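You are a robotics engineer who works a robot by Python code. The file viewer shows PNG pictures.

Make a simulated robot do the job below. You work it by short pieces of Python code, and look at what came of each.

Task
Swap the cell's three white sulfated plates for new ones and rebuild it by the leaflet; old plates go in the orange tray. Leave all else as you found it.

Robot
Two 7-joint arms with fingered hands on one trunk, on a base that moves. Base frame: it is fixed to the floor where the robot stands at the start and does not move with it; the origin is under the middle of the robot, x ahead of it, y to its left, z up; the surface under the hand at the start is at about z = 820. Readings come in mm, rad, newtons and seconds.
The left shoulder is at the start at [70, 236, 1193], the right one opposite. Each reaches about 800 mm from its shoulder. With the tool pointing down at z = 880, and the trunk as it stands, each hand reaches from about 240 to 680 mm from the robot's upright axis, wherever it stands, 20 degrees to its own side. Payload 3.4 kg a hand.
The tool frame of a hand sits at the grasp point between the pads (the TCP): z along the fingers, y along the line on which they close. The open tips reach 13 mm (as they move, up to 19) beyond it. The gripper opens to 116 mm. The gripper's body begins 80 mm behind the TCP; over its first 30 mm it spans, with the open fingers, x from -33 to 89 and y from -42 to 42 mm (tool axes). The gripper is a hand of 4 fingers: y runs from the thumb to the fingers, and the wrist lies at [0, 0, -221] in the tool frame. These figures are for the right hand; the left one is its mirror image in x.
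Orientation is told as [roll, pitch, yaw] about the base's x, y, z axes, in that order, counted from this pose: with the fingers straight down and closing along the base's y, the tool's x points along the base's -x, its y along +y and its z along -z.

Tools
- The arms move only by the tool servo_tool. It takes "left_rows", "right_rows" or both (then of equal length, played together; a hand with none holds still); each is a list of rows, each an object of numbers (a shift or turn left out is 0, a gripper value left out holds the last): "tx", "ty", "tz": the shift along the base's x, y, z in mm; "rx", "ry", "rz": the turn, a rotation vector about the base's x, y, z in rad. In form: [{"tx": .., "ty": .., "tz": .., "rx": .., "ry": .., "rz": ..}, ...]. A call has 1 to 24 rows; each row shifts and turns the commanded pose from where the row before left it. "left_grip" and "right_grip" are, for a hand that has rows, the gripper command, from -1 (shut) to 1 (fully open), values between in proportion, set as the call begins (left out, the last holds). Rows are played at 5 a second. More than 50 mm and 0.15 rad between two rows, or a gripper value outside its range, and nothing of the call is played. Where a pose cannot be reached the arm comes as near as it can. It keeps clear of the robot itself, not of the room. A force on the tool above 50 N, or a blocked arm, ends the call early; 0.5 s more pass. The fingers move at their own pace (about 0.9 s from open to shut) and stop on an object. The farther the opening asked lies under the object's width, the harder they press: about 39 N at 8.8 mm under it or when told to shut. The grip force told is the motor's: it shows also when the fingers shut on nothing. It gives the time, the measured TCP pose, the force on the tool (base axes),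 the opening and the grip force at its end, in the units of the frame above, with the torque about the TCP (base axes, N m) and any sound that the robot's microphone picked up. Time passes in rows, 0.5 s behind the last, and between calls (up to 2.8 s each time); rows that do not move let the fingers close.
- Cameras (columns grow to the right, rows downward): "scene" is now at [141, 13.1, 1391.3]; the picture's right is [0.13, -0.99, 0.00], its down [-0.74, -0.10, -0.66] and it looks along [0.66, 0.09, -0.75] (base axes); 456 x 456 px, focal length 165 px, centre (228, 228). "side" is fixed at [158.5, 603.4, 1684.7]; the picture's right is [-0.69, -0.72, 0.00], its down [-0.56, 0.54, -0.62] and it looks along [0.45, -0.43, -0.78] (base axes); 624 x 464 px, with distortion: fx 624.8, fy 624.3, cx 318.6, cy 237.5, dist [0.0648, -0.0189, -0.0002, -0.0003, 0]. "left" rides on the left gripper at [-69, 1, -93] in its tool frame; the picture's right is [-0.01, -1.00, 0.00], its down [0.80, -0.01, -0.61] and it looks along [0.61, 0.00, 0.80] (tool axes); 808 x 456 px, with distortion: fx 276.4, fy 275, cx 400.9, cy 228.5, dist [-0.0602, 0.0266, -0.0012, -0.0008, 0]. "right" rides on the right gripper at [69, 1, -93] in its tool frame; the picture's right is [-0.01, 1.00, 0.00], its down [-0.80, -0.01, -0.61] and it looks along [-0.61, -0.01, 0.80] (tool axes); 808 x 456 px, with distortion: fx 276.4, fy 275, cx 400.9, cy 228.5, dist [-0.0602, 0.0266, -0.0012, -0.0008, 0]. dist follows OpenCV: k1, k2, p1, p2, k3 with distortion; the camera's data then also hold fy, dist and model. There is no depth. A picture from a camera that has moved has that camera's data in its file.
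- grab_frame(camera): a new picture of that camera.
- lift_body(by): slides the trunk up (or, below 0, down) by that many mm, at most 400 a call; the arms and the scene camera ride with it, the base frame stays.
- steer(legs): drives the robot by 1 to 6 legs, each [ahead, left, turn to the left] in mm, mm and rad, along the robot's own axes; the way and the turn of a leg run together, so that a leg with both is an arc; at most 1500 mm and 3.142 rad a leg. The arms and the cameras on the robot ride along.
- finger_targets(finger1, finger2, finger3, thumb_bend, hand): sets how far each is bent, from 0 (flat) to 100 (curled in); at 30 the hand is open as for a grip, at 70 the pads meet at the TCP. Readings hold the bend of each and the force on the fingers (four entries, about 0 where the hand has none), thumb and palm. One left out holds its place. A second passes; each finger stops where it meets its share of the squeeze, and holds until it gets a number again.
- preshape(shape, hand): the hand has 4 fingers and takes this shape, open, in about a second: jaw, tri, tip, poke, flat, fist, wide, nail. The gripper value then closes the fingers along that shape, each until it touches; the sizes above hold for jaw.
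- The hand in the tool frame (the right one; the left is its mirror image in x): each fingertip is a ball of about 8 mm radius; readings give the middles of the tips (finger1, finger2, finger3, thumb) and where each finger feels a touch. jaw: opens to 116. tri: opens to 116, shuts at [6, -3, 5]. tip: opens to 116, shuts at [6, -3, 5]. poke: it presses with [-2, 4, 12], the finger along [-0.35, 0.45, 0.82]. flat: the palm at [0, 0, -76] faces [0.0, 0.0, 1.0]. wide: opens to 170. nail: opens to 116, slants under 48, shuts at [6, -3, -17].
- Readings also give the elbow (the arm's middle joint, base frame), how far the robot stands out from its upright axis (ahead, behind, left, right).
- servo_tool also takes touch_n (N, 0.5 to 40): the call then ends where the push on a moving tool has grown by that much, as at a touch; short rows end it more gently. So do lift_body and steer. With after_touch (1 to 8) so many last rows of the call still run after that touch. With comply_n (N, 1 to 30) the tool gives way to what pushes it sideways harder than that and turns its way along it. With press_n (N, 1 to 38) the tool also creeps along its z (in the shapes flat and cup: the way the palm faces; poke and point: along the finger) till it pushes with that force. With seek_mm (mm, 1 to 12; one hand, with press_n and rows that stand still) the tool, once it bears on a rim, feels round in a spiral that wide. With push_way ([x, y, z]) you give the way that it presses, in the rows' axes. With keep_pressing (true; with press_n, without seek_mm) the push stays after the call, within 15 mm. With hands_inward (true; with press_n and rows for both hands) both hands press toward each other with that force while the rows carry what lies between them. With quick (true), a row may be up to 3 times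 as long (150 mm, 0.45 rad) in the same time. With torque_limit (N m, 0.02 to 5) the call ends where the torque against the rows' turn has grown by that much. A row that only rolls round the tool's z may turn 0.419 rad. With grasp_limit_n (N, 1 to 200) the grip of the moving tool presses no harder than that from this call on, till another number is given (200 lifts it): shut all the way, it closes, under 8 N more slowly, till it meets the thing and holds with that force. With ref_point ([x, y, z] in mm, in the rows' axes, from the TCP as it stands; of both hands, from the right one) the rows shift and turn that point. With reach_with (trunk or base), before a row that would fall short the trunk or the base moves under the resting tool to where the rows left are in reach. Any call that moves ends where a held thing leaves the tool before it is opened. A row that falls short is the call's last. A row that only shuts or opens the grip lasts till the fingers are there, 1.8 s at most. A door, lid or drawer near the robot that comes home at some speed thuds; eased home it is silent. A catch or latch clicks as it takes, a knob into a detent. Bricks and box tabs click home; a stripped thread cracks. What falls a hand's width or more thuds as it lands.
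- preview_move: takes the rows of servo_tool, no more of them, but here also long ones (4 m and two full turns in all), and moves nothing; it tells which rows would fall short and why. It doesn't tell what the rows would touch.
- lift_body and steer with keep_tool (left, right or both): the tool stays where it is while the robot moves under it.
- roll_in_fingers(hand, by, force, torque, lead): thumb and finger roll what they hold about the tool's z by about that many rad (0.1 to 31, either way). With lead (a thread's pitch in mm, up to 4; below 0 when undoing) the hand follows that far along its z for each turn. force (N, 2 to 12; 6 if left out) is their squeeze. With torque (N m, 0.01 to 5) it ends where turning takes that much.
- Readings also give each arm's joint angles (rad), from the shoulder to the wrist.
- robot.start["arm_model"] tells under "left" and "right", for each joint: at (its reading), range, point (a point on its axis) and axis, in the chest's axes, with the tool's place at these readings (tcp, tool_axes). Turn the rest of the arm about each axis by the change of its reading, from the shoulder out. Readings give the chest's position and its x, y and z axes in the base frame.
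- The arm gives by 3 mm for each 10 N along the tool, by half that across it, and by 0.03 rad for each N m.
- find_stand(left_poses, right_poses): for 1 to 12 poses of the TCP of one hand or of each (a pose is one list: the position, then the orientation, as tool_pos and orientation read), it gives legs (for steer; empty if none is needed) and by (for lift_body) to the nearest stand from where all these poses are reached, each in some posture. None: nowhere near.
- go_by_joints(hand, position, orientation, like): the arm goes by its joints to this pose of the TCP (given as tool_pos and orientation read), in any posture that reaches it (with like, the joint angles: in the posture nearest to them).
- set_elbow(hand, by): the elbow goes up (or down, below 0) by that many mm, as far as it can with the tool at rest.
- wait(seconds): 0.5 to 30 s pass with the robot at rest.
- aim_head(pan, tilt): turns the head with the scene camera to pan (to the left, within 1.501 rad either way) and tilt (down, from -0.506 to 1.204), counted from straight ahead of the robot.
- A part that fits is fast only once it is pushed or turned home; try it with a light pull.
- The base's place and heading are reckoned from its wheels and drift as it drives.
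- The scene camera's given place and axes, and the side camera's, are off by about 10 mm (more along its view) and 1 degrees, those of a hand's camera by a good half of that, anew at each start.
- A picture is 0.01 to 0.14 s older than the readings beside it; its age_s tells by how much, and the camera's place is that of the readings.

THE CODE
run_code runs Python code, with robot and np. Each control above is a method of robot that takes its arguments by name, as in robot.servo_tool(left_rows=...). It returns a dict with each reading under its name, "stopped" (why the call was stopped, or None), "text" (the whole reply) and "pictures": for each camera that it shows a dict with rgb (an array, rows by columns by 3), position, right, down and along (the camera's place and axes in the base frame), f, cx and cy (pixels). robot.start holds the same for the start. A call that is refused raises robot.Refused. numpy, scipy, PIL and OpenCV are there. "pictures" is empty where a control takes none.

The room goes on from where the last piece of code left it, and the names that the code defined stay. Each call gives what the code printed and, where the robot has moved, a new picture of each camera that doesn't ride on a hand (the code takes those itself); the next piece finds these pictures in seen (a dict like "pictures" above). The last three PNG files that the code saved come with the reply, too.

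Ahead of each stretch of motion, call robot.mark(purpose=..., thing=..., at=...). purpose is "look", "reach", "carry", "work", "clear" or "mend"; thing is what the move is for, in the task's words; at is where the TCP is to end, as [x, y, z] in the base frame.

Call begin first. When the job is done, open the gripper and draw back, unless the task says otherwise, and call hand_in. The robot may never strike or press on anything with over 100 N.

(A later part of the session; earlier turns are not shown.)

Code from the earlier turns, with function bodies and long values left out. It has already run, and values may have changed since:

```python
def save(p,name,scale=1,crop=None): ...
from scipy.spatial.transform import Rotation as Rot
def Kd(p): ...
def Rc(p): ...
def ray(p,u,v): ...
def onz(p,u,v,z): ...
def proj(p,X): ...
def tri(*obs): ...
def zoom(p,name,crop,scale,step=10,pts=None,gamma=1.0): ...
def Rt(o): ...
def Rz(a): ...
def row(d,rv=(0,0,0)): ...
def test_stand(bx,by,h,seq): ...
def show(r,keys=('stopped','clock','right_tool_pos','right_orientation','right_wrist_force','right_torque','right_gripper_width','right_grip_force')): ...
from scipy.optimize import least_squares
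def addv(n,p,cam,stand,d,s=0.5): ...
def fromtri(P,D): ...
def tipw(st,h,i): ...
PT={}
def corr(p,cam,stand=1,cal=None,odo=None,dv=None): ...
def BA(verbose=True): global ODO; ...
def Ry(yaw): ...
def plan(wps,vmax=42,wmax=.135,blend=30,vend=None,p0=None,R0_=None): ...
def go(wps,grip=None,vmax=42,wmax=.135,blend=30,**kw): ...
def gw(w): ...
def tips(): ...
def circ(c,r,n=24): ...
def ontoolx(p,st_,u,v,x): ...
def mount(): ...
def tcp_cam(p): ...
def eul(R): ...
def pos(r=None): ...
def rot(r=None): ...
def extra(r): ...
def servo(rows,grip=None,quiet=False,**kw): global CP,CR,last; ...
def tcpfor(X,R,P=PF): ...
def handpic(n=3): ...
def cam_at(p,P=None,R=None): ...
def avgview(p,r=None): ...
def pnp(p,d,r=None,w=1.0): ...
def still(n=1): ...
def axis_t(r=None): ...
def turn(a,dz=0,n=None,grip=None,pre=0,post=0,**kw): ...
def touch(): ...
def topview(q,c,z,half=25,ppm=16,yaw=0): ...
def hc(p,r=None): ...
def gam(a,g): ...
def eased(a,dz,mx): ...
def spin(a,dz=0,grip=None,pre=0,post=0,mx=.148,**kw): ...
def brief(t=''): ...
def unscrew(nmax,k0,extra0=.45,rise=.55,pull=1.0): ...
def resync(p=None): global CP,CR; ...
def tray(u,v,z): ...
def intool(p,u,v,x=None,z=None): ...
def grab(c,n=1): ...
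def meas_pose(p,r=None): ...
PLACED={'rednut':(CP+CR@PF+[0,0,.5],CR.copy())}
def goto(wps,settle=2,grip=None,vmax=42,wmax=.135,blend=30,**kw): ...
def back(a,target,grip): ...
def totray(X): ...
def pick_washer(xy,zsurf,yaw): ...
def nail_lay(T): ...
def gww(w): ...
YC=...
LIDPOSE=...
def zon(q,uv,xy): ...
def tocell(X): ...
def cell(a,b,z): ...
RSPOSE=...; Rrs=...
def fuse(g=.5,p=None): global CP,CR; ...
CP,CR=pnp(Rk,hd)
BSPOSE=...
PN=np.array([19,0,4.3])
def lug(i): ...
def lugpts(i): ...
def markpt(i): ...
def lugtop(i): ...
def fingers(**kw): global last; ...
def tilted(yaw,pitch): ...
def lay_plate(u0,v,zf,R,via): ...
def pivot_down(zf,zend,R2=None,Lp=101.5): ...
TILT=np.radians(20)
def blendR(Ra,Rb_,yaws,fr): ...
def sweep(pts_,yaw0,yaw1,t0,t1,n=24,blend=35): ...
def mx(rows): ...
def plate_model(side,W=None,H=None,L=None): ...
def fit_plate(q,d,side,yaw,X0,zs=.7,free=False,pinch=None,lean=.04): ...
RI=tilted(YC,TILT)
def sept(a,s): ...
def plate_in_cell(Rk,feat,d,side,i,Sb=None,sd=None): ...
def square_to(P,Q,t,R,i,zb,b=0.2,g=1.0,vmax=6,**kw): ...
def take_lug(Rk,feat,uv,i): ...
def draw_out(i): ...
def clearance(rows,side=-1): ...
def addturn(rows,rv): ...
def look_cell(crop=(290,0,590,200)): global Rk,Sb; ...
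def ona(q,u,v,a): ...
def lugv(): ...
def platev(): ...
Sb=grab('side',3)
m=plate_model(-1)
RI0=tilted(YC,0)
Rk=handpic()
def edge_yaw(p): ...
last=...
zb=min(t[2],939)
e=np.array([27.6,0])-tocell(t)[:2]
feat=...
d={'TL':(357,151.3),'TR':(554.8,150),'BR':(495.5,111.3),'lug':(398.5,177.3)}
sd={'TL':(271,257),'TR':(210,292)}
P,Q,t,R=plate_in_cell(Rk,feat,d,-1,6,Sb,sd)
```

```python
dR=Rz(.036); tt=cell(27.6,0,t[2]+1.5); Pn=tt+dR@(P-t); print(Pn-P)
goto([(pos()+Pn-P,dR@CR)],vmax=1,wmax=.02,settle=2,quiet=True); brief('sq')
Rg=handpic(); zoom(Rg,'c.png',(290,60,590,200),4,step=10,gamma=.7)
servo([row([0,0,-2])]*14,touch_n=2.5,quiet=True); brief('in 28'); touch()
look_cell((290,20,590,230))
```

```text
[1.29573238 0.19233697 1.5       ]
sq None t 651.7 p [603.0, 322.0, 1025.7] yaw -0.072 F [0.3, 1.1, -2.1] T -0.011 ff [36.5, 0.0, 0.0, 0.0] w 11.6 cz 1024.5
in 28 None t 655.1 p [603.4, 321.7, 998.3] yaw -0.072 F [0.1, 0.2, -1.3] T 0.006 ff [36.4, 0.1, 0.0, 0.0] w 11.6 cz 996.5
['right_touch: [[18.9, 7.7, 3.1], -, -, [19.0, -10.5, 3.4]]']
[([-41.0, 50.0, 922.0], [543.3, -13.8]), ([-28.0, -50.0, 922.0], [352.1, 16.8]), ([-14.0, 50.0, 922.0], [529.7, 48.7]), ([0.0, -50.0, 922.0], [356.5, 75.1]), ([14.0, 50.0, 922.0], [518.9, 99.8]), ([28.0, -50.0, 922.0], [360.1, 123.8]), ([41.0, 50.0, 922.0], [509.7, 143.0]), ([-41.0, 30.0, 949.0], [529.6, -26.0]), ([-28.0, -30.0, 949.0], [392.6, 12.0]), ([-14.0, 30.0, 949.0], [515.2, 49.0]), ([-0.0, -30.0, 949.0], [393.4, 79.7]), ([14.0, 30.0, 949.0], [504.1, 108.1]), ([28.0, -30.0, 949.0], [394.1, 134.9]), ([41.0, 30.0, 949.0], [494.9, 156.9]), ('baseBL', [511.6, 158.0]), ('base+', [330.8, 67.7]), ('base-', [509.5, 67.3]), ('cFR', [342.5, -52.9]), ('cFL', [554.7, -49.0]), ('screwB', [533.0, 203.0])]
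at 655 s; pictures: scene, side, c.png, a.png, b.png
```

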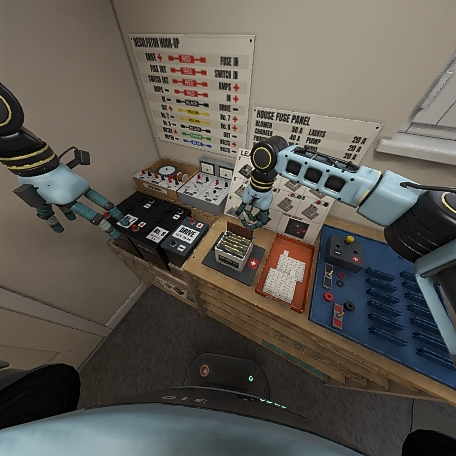

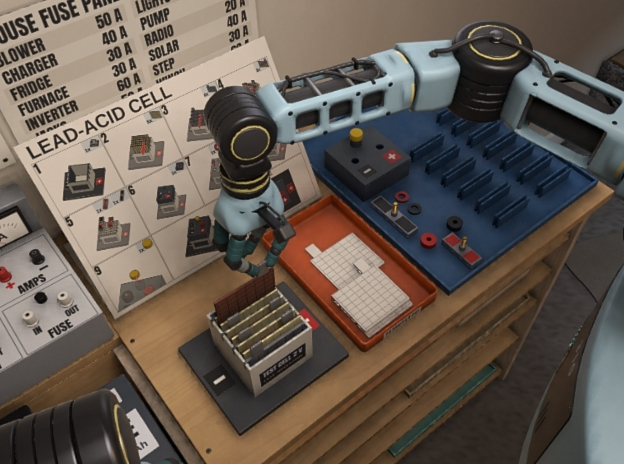

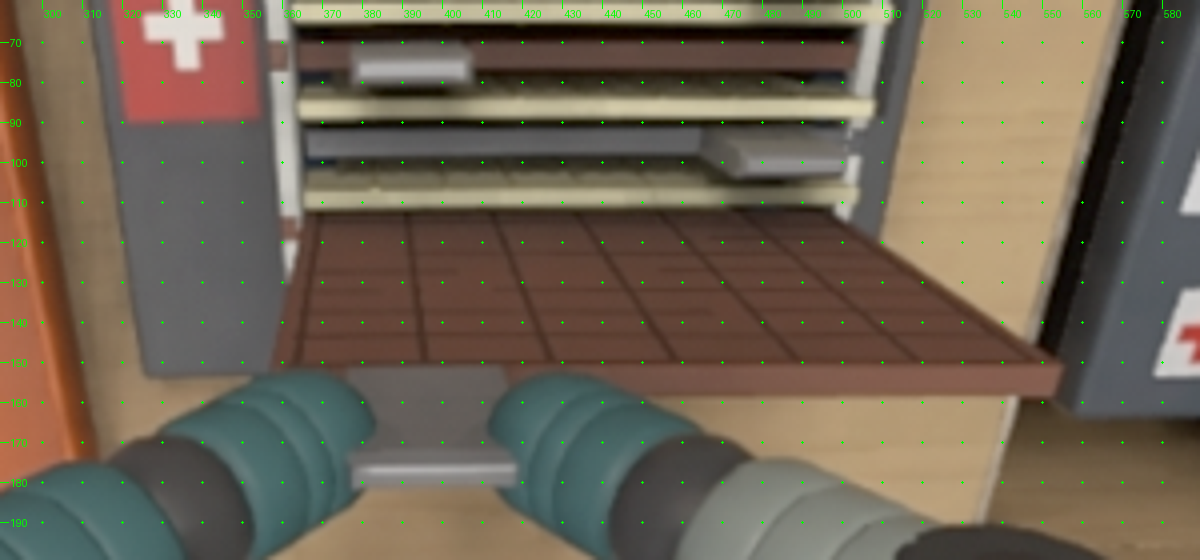

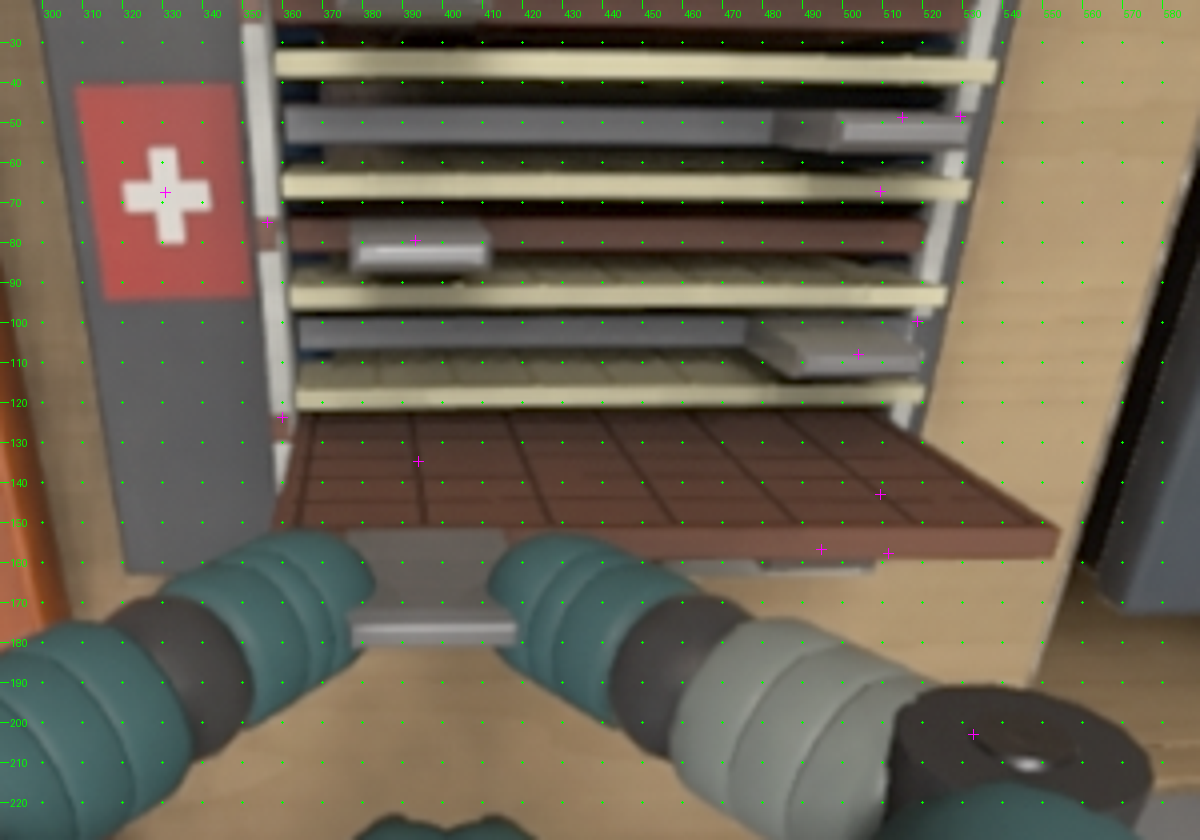

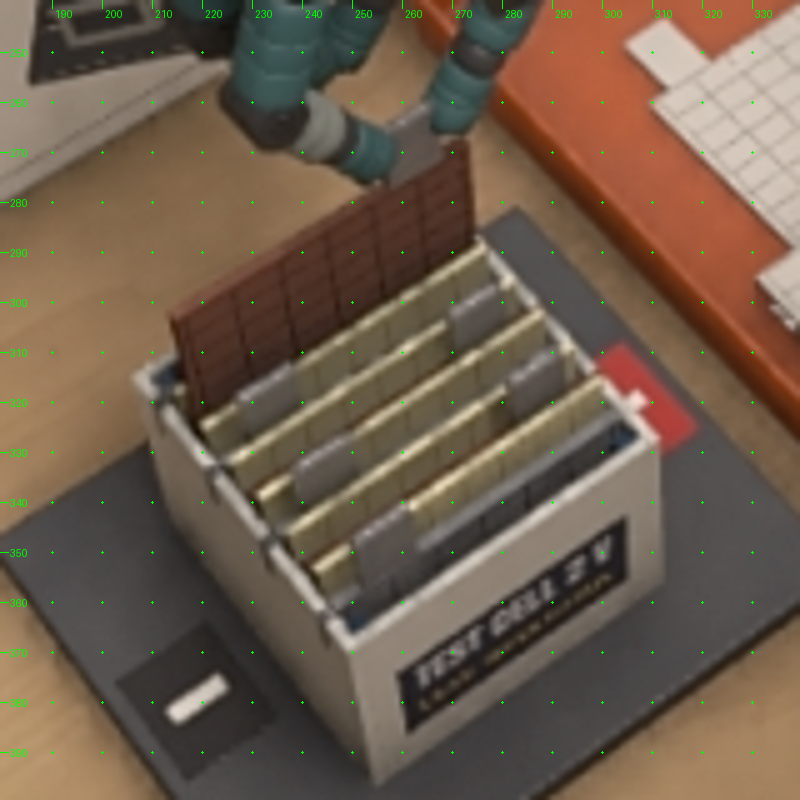

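```python
servo([row([0,0,-3])]+[row([0,0,-4])]*10+[row([0,0,-2])]*7,touch_n=3.5,quiet=True); brief('down'); touch()
Rk=handpic(); P,Q=meas_pose(Rk); print(tocell(P+Q@PN))
zoom(Rk,'a.png',(290,20,590,230),4,step=10,gamma=.7)
```

```text
["stopped in row 14 (right hand): the force on the tool changed by as much as was asked; the commanded pose now lies on the row's line, as far along as the tool got"]
down stopped in row 14 (right hand): the force on the tool changed by as much as was asked; the commanded pose now lies on the row's line, as far along as the tool got t 658.4 p [603.5, 322.3, 952.1] yaw -0.074 F [-0.6, 1.8, -3.3] T -0.103 ff [37.7, 0.1, 0.0, 0.0] w 11.6 cz 952.1
['right_touch: [[18.7, 7.9, 2.8], -, -, [18.0, -10.5, 3.0]]']
[ 29.11091144 -29.44388279 948.68948391]
at 658 s; pictures: scene, side, a.png
```

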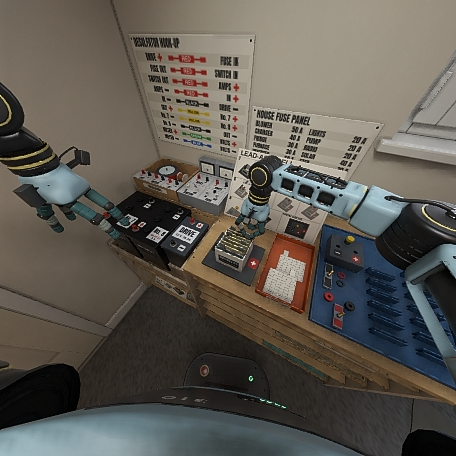

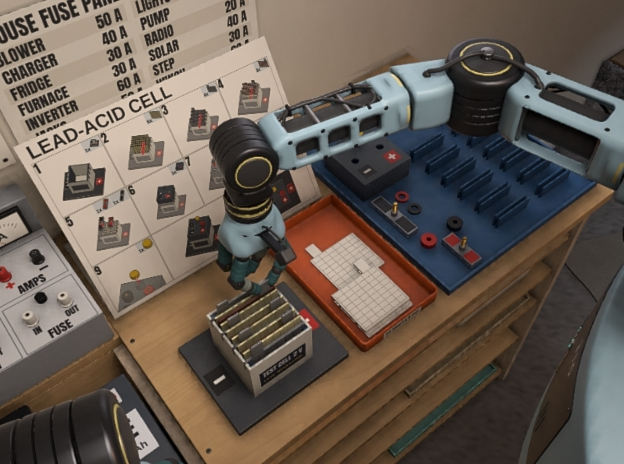

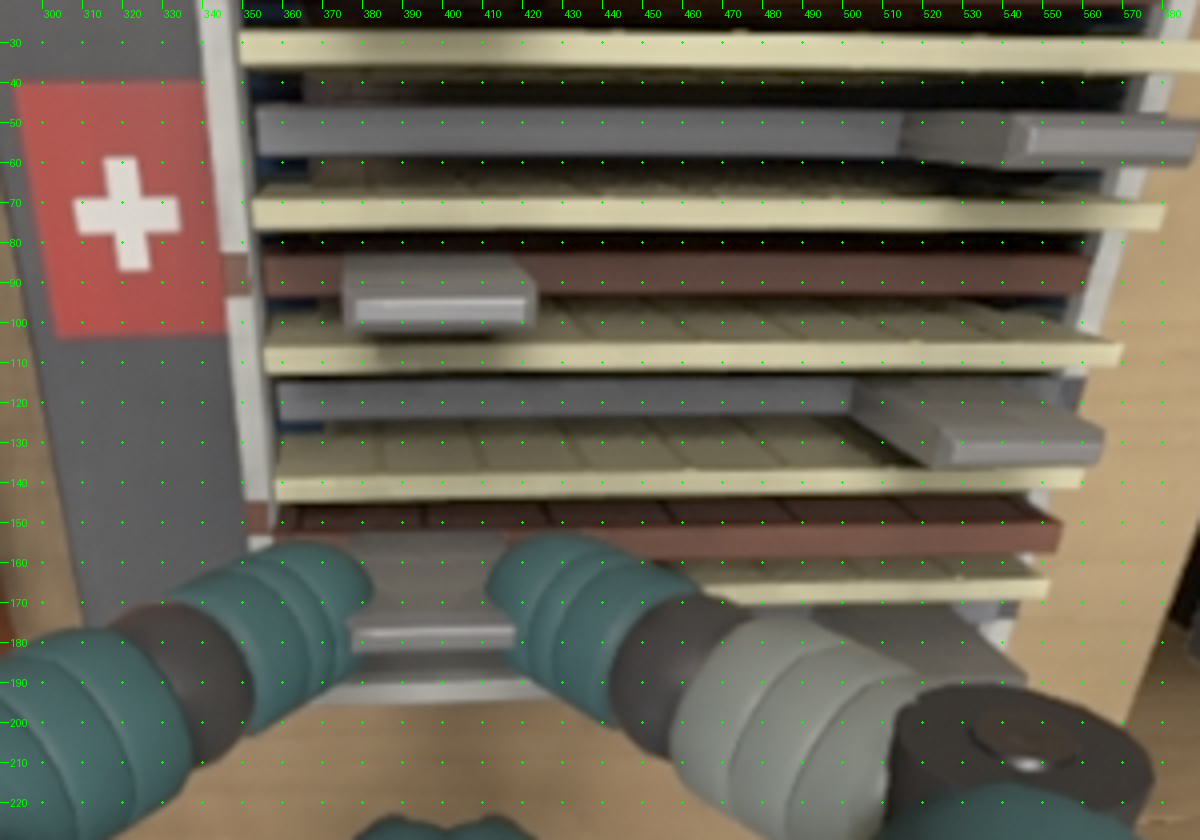

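```python
servo([row([0,0,-1.5])]*7,touch_n=5,quiet=True); brief('down'); touch()
Rk=handpic(); P,Q=meas_pose(Rk); print(tocell(P+Q@PN))
zoom(Rk,'a.png',(290,20,590,230),4,step=10,gamma=.7)
```

```text
down None t 660.1 p [601.4, 321.8, 941.7] yaw -0.074 F [0.9, 2.3, -0.7] T -0.144 ff [38.5, 0.1, 0.1, 0.0] w 11.6 cz 941.6
['right_touch: [[19.0, 7.5, 3.2], -, -, [18.7, -10.0, 3.0]]']
[ 28.28625846 -30.25330221 939.58002452]
at 660 s; pictures: scene, side, a.png
```

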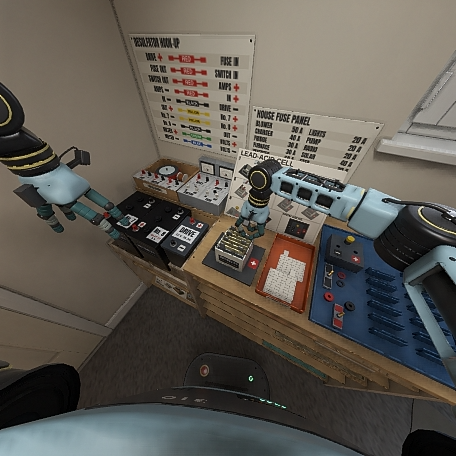

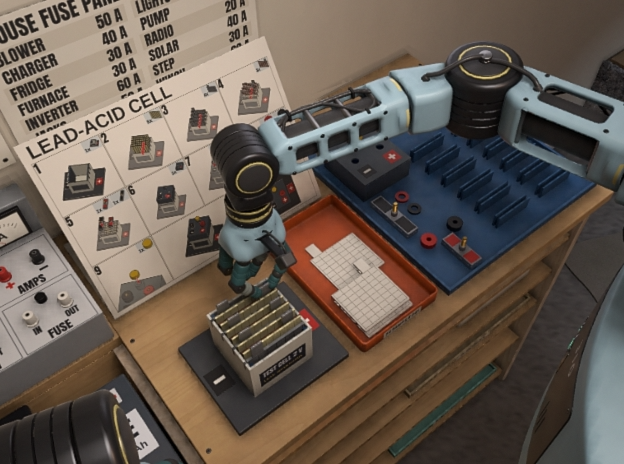

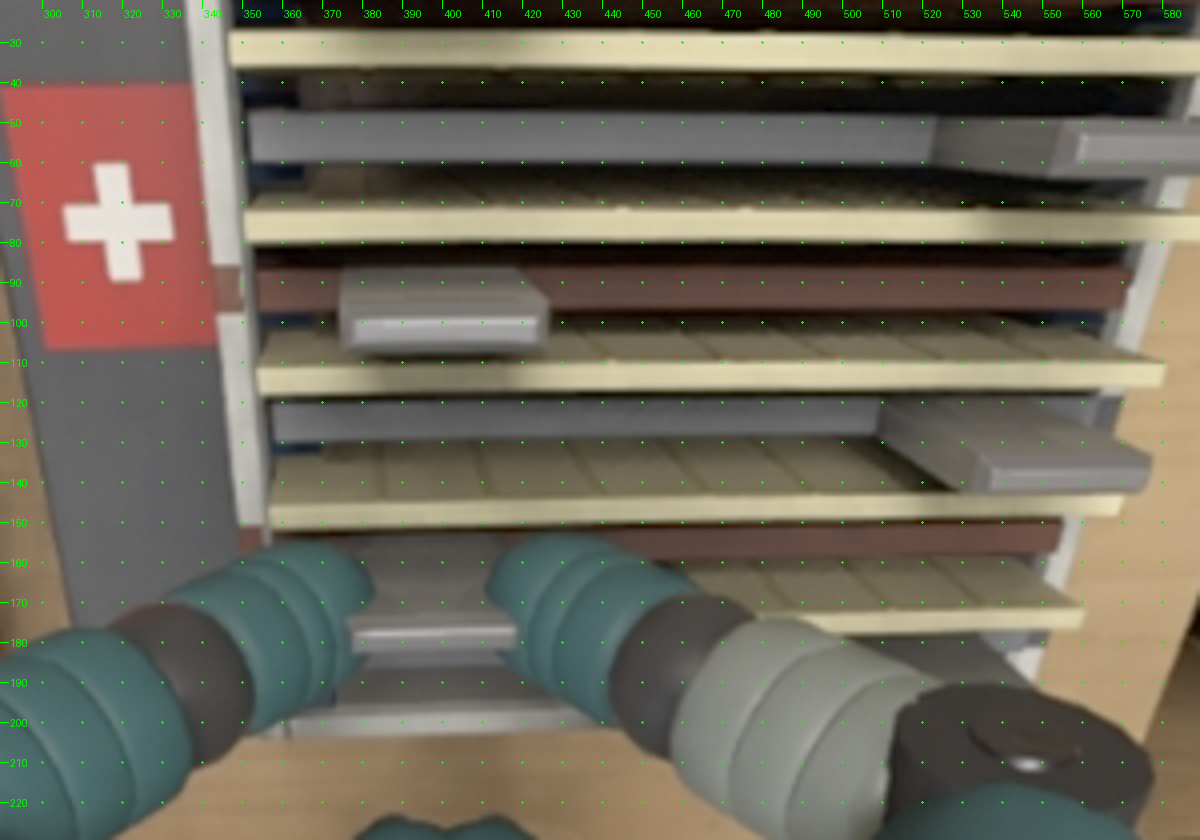

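```python
robot.mark(purpose='clear',thing='second new brown plate',at=(pos()+[-20,-10,45]).tolist())
servo(still(3)+plan([(pos()+[0,0,18],None),(pos()+[-22,-8,46],tilted(YC,0))],vmax=14,blend=8),grip=gww(31),quiet=True); brief('up')
look_cell((290,20,590,230))
print(PLACED); print(RSPOSE,BSPOSE,LIDPOSE)
```

```text
up None t 663.0 p [580.1, 314.8, 988.8] yaw -0.083 F [0.2, 0.2, -0.4] T -0.004 ff [0.0, 0.0, 0.0, 0.0] w 32.0 cz 987.6
[([-41.0, 50.0, 922.0], [573.3, 29.2]), ([-28.0, -50.0, 922.0], [376.6, 60.0]), ([-14.0, 50.0, 922.0], [555.6, 88.6]), ([0.0, -50.0, 922.0], [379.2, 113.5]), ([14.0, 50.0, 922.0], [541.5, 136.6]), ([28.0, -50.0, 922.0], [381.4, 157.7]), ([41.0, 50.0, 922.0], [529.8, 176.5]), ([-41.0, 30.0, 949.0], [558.7, 30.2]), ([-28.0, -30.0, 949.0], [417.5, 66.2]), ([-14.0, 30.0, 949.0], [540.1, 99.1]), ([-0.0, -30.0, 949.0], [416.0, 127.3]), ([14.0, 30.0, 949.0], [525.6, 153.1]), ([28.0, -30.0, 949.0], [414.7, 176.3]), ([41.0, 30.0, 949.0], [513.7, 196.8]), ('baseBL', [531.5, 175.5]), ('base+', [352.6, 88.0]), ('base-', [534.3, 87.5]), ('cFR', [369.4, -3.4]), ('cFL', [587.1, -4.3]), ('screwB', [551.1, 217.4])]
{'rednut': (array([525.22594157,  16.14159472, 835.26213252]), array([[-0.99647208,  0.08391315, -0.00140559],
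       [ 0.08390108,  0.99644849,  0.00714306],
       [ 0.002     ,  0.00699993, -0.9999735 ]])), 'blknut': (array([520.39714999, -48.58607213, 834.5447365 ]), array([[-0.99695274,  0.07792586, -0.00357732],
       [ 0.07792115,  0.99695849,  0.00143874],
       [ 0.00367855,  0.00115561, -0.99999257]])), 'lid': (array([721.53122502, -37.02875164, 866.49275642]), array([[-0.99721771,  0.07403411,  0.00870534],
       [ 0.07414103,  0.99716718,  0.01267782],
       [-0.00774209,  0.01328797, -0.99988174]])), 'rs': (array([473.37140886, -12.31969001, 839.13099026]), array([[-0.996048  ,  0.08881626, -0.00022008],
       [ 0.08881494,  0.99604195,  0.00351245],
       [ 0.00053117,  0.00347902, -0.99999381]])), 'bs': (array([602.12781986,  17.16699093, 839.13465913]), array([[-0.99737951,  0.07231931,  0.00200611],
       [ 0.07232538,  0.99737615,  0.003138  ],
       [-0.00177391,  0.00327487, -0.99999306]]))}
(array([556.75159491, 326.87291873, 954.68315163]), array([[-0.99781054,  0.06601134,  0.00407744],
       [ 0.06601824,  0.99781716,  0.00158072],
       [-0.00396419,  0.00184645, -0.99999044]])) (array([559.15096101, 387.61334823, 953.98031434]), array([[-0.99718651,  0.07494326, -0.00160343],
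       [ 0.07494954,  0.99717806, -0.00429853],
       [ 0.00127676, -0.00440662, -0.99998948]])) (array([557.5470713 , 355.36119129, 953.62156781]), array([[-0.99712509,  0.07576733,  0.0009337 ],
       [ 0.07577224,  0.99709637,  0.00757637],
       [-0.00035694,  0.00762533, -0.99997086]]))
at 663 s; pictures: scene, side, a.png, b.png
```

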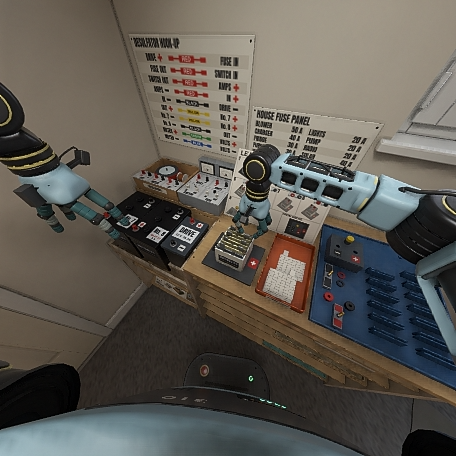

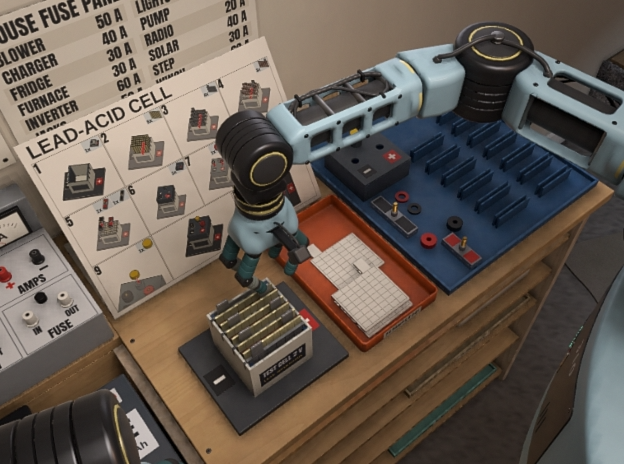

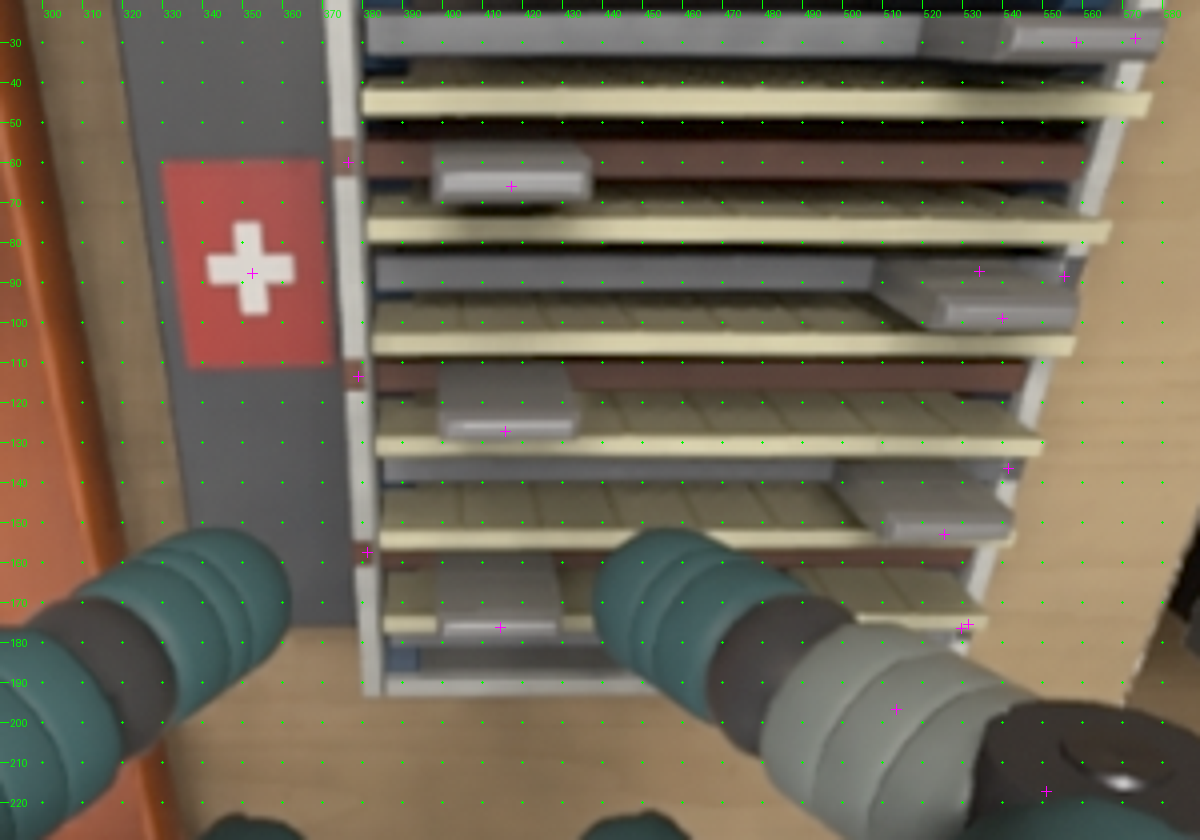

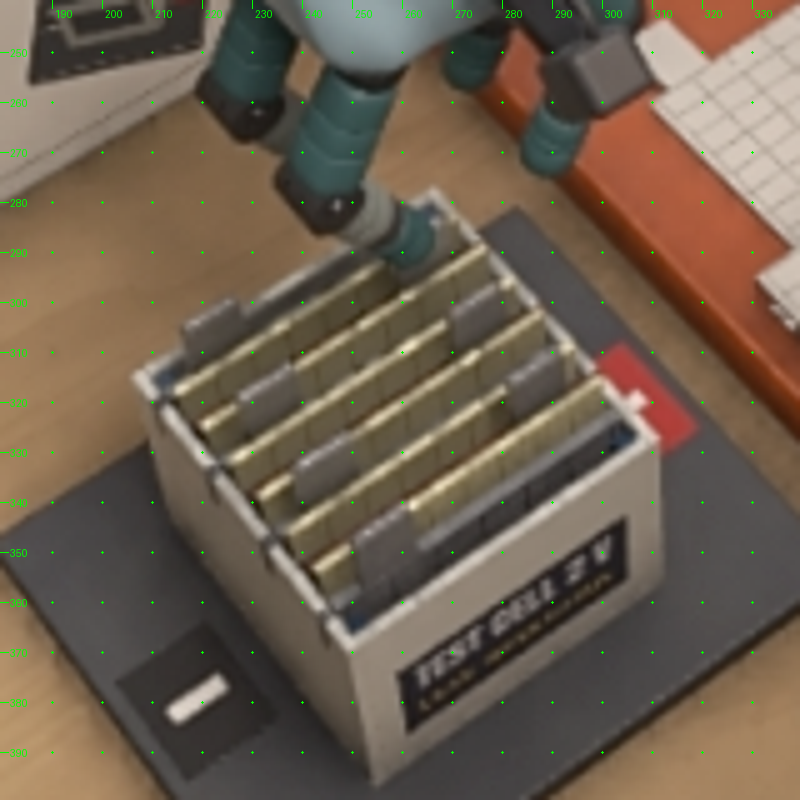

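```python
fuse(.5,Rk)
Ps,Rs=PLACED['rs']; Rs=Ry(eul(Rs)[2]) if np.allclose(Ry(YC),tilted(YC,0)) else tilted(eul(Rs)[2],0)
robot.mark(purpose='reach',thing='red strap',at=Ps.tolist())
goto([(np.array([550,220,985.]),None),(Ps+[0,0,75],Rs),(Ps+[0,0,28],Rs)],vmax=[40,40,14],blend=30,settle=1,quiet=True); brief('over')
Rk=handpic(); zoom(Rk,'a.png',(280,20,520,300),3.5,step=10,gamma=.7); zoom(Rrs,'b.png',(280,20,520,300),3.5,step=10,gamma=.7)
print(meas_pose(Rk)[0],CP)
```

```text
over None t 666.9 p [474.5, -12.9, 868.9] yaw -0.088 F [-0.5, -0.5, 0.0] T 0.04 ff [0.0, 0.0, 0.1, 0.0] w 32.1 cz 867.1
[474.8326476  -12.91870553 868.46363998] [473.37140886 -12.31969001 867.13099026]
at 667 s; pictures: scene, side, a.png, b.png
```

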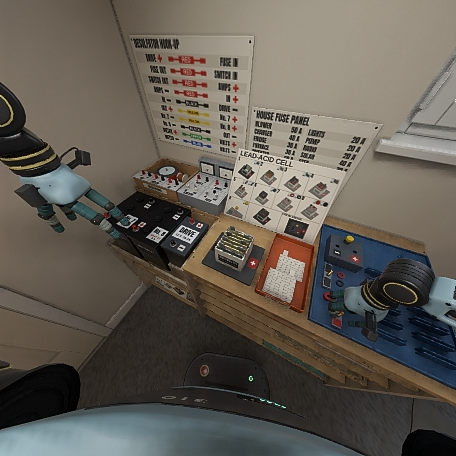

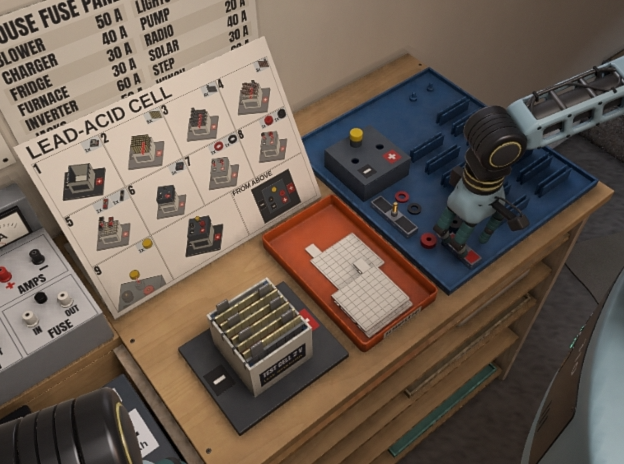

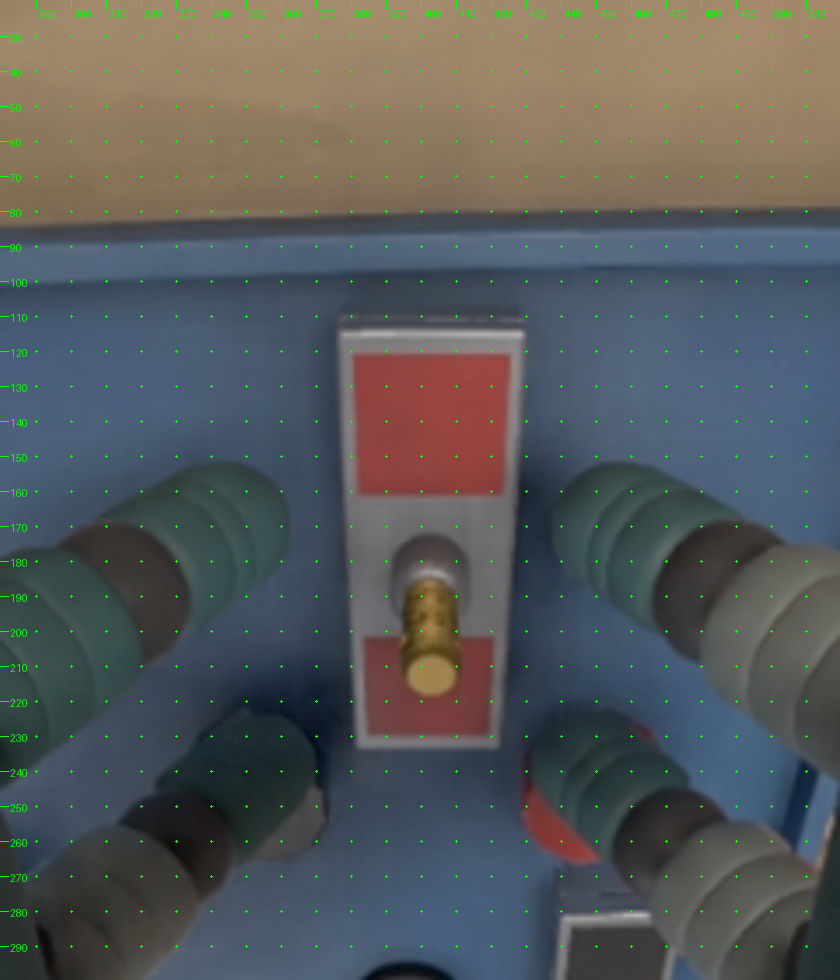

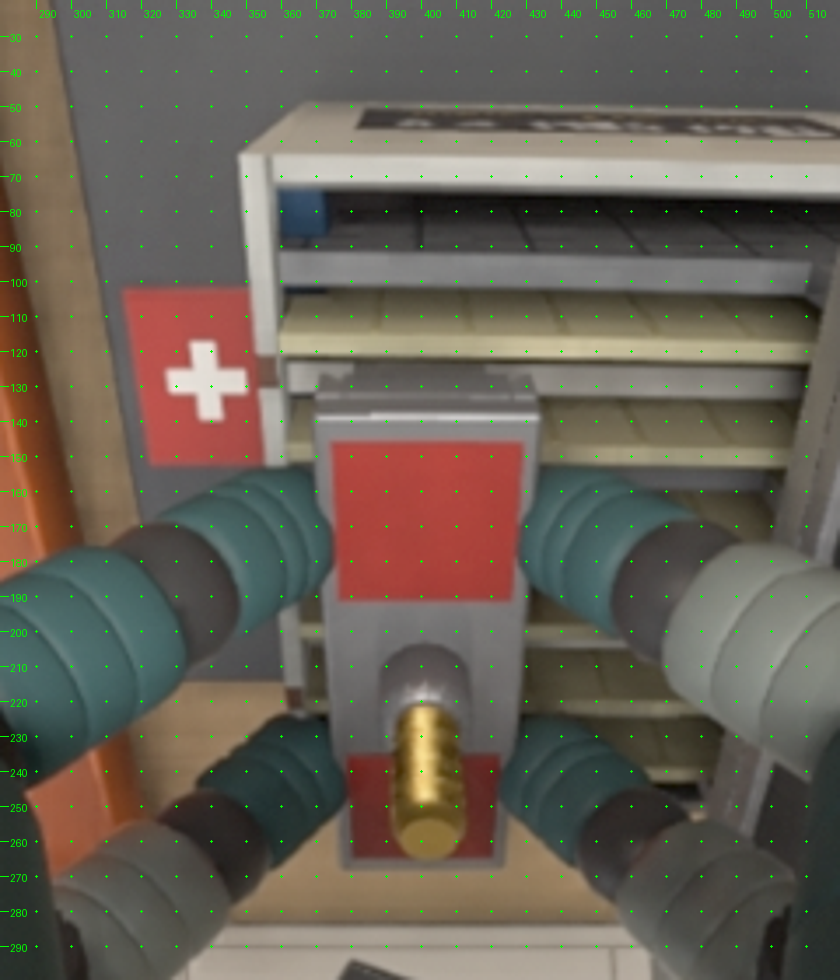

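```python
ref_rs=[(374,145.5),(428.7,145.5),(376,191),(425.7,191),(378.5,235),(422.5,235),(379.5,264.5),(421,264.5)]
M_rs=np.array([intool(Rrs,u,v,z=0.2) for u,v in ref_rs]); print(M_rs.round(1))
def fit_intool(p,M,uv,x0=(0,0,0),tilt=.02):
    q=cam_at(p,np.zeros(3),np.eye(3)); uv=np.array(uv,float)
    def f(x):
        X=M@Rot.from_rotvec(x[3:]).as_matrix().T+x[:3]
        return np.r_[((proj(q,X)-uv)/.5).ravel(),x[3:5]/tilt]
    s=least_squares(f,np.r_[x0,0,0,0],x_scale='jac'); print('in tool',s.x.round(3),'res',np.abs(s.fun[:-2]*.5).max().round(1)); return s.x
x=fit_intool(Rk,M_rs,[(380.1,120.4),(425.5,120.4),(381.8,160.9),(423.5,160.9),(383.5,201.5),(420.9,201.5),(384.6,229.8),(419.8,229.8)],(0,0,28),tilt=.005)
dd=CR@x[:3]; print(dd)
if abs(dd[2]+29)<3 and np.linalg.norm(dd[:2])<5:
    dd[2]=max(dd[2],-29.5)
    go([(pos()+dd,None)],vmax=9,touch_n=5,quiet=True); brief('down')
    servo(still(5),grip=gww(8),grasp_limit_n=22,quiet=True); brief('grip'); touch()
    Rk=handpic(); zoom(Rk,'a.png',(280,20,520,300),3.5,step=10,gamma=.7,pts=ref_rs)
```

```text
[[ 31.2  -9.7   0.2]
 [ 31.1  11.2   0.2]
 [ 11.3 -10.1   0.2]
 [ 11.1  11.    0.2]
 [-12.8 -10.3   0.2]
 [-12.9  10.6   0.2]
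 [-32.5 -10.9   0.2]
 [-32.7  10.7   0.2]]
in tool [ 1.482  0.979 28.014 -0.    -0.001 -0.005] res 0.6
[ -1.38899292   1.10657357 -28.01377899]
down None t 668.6 p [473.1, -12.7, 839.7] yaw -0.091 F [1.2, 0.6, -0.3] T 0.017 ff [0.1, 0.0, 0.1, 0.0] w 32.1 cz 839.1
grip None t 670.3 p [473.0, -12.7, 839.2] yaw -0.091 F [-0.4, -0.9, -0.7] T -0.002 ff [19.8, 19.5, 18.9, 0.0] w 23.0 cz 839.1
['right_touch: [[18.3, 13.5, 3.8], [-19.7, 13.0, 4.2], [-18.8, -11.7, 3.8], [18.5, -11.4, 2.8]]']
at 670 s; pictures: scene, side, a.png
```

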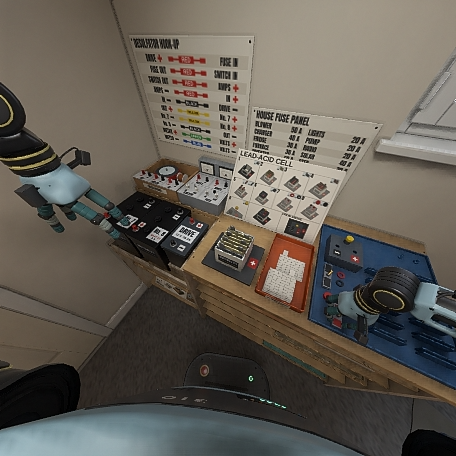

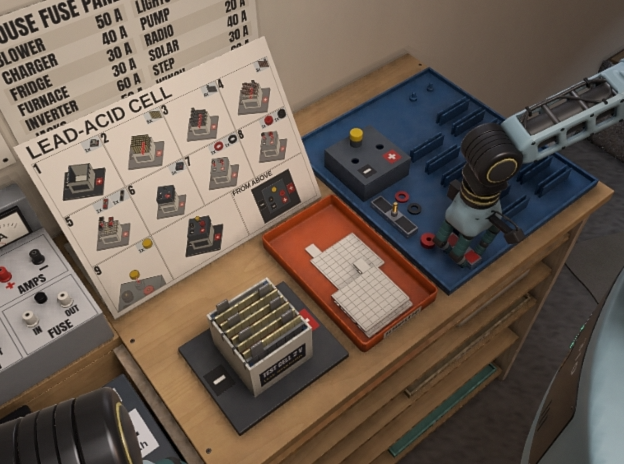

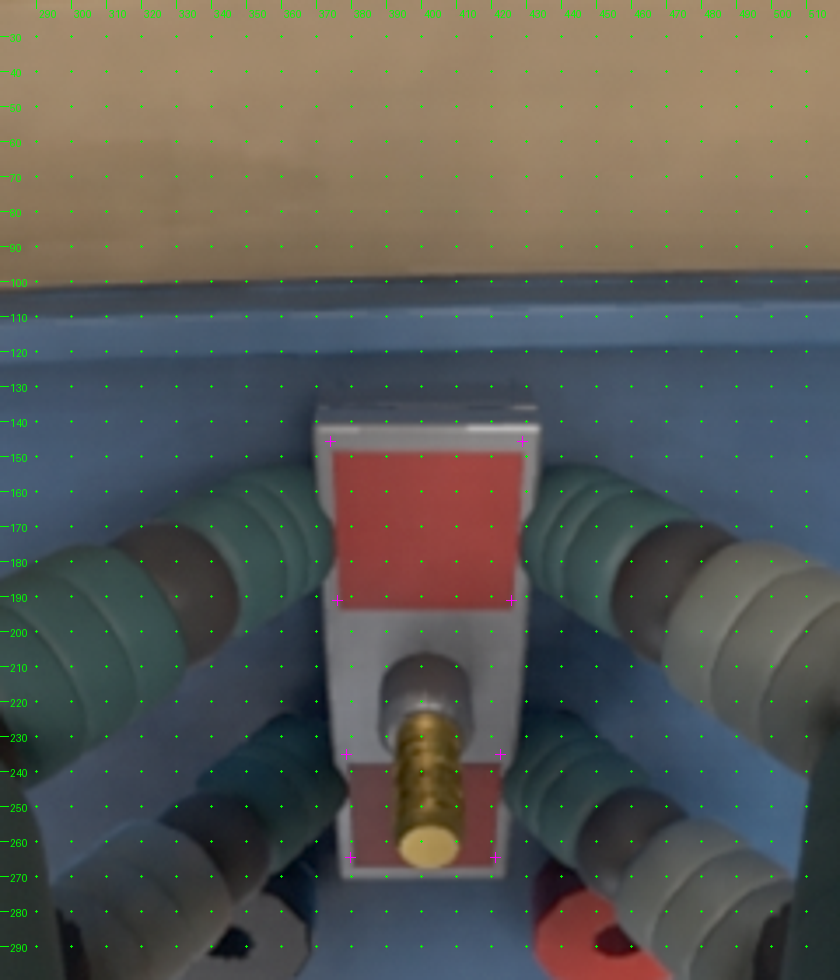

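```python
Pr,Qr=pnp(Rrs,{'base+':(338.3,128),'cFR':(347.5,63.3),markpt(2):(355.5,125.5),markpt(6):(363,218.5)},w=1.5)
c_rs=M_rs.mean(0); print('seat centre',tocell(Pr+Qr@c_rs).round(1),eul(Qr))
robot.mark(purpose='carry',thing='red strap',at=RSPOSE[0].tolist())
Rt=tilted(YC,0); Pt=cell(-1,-30,954.7)
goto([(pos()+[0,0,60],None),(np.array([530,200,995.]),Rt),(Pt+[0,0,42],Rt),(Pt+[0,0,17],Rt)],vmax=[20,40,36,9],blend=28,settle=2,quiet=True); brief('over'); touch()
look_cell((290,20,590,280))
```

```text
pnp shift [ 44.4003 165.3392  44.8631   0.011   -0.0137  -0.005 ] res 8.7
seat centre [  5.3 -33.1 941.7] [ 0.01297291 -0.01525739 -0.08367239]
over None t 675.0 p [554.6, 324.4, 971.8] yaw -0.082 F [-0.2, 0.2, -1.7] T -0.003 ff [19.7, 19.7, 18.5, 0.0] w 23.0 cz 971.7
['right_touch: [[19.4, 12.3, 4.2], [-17.8, 13.4, 4.2], [-19.6, -11.6, 4.0], [18.0, -11.6, 3.3]]']
Traceback (most recent call last):
  File "code122", line 6, in <module>
    look_cell((290,20,590,280))
    ~~~~~~~~~^^^^^^^^^^^^^^^^^^
  File "code90", line 6, in look_cell
    P,Q=meas_pose(Rk); q=cam_at(Rk,P,Q)
        ~~~~~~~~~^^^^
  File "code29", line 10, in meas_pose
    return (t+pos(r))/2, Rot.from_matrix([R,rot(r)]).mean().as_matrix()
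                                            ~~~^^^
  File "code15", line 4, in rot
    def rot(r=None): return CR.copy() if r is None else Rt(r['right_orientation'])
                                                        ~~^^^^^^^^^^^^^^^^^^^^^^^^
TypeError: 'numpy.ndarray' object is not callable
at 675 s; pictures: scene, side
```

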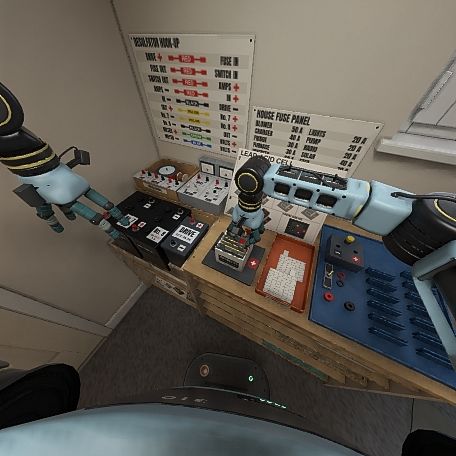

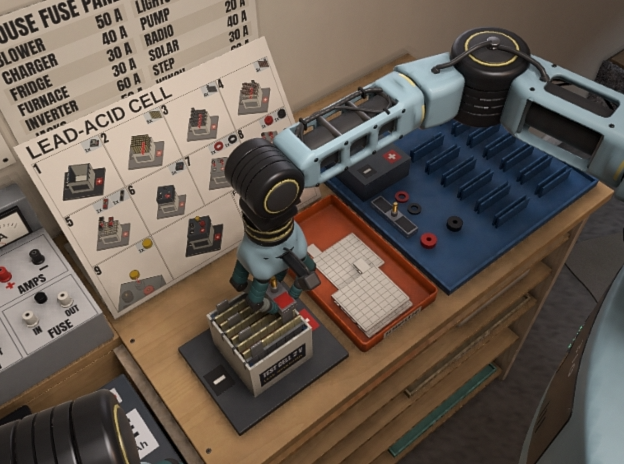

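```python
def Rt(o): return Rot.from_euler('xyz',o).as_matrix()@np.diag([-1.,1,-1])
print(eul(Rt([.1,-.3,.7])), np.allclose(Rt([0,-TILT,YC]),RI), np.allclose(Rt([0,-np.radians(20),YC]),RI))
def pnp0(p,d,P0,Q0,w=1.0):
    X=np.array([PT[k] if isinstance(k,str) else k for k in d]); uv=np.array(list(d.values()))
    def f(x):
        q=cam_at(p,P0+x[:3],Rot.from_rotvec(x[3:]).as_matrix()@Q0)
        return np.concatenate([(proj(q,X)-uv).ravel()/.6,x[:3]/(1.0*w),x[3:]/(.002*w)])
    s=least_squares(f,np.zeros(6),x_scale=[1,1,1,.005,.005,.005]); print('pnp shift',s.x.round(4),'res',np.abs(s.fun[:-6]*.6).max().round(1))
    return P0+s.x[:3],Rot.from_rotvec(s.x[3:]).as_matrix()@Q0
print(tcp_cam(Rrs)[0])
Pr,Qr=pnp0(Rrs,{'base+':(338.3,128),'cFR':(347.5,63.3),markpt(2):(355.5,125.5),markpt(6):(363,218.5)},tcp_cam(Rrs)[0],tcp_cam(Rrs)[1],w=1.5)
print('seat centre',tocell(Pr+Qr@c_rs).round(1),eul(Qr))
look_cell((290,20,590,280))
```

```text
[ 0.1 -0.3  0.7] True True
[557.10318982 326.14583746 954.76630325]
pnp shift [-0.6411  0.8648  0.1674  0.0001  0.      0.0026] res 0.8
seat centre [  1.9 -28.4 954.7] [ 0.00176228 -0.0029225  -0.06349135]
[([-41.0, 50.0, 922.0], [559.9, 93.7]), ([-28.0, -50.0, 922.0], [365.7, 120.8]), ([-14.0, 50.0, 922.0], [544.0, 145.8]), ([0.0, -50.0, 922.0], [369.3, 168.4]), ([14.0, 50.0, 922.0], [530.9, 188.2]), ([28.0, -50.0, 922.0], [372.4, 207.5]), ([41.0, 50.0, 922.0], [519.9, 223.5]), ([-41.0, 30.0, 949.0], [543.4, 106.2]), ([-28.0, -30.0, 949.0], [404.4, 137.4]), ([-14.0, 30.0, 949.0], [526.8, 165.4]), ([-0.0, -30.0, 949.0], [404.2, 190.4]), ([14.0, 30.0, 949.0], [513.5, 212.0]), ([28.0, -30.0, 949.0], [404.1, 232.6]), ([41.0, 30.0, 949.0], [502.5, 249.6]), ('baseBL', [524.9, 206.8]), ('base+', [345.9, 126.2]), ('base-', [526.7, 125.5]), ('cFR', [357.4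, 64.9]), ('cFL', [571.9, 65.3]), ('screwB', [545.1, 244.0])]
at 675 s; pictures: a.png, b.png
```

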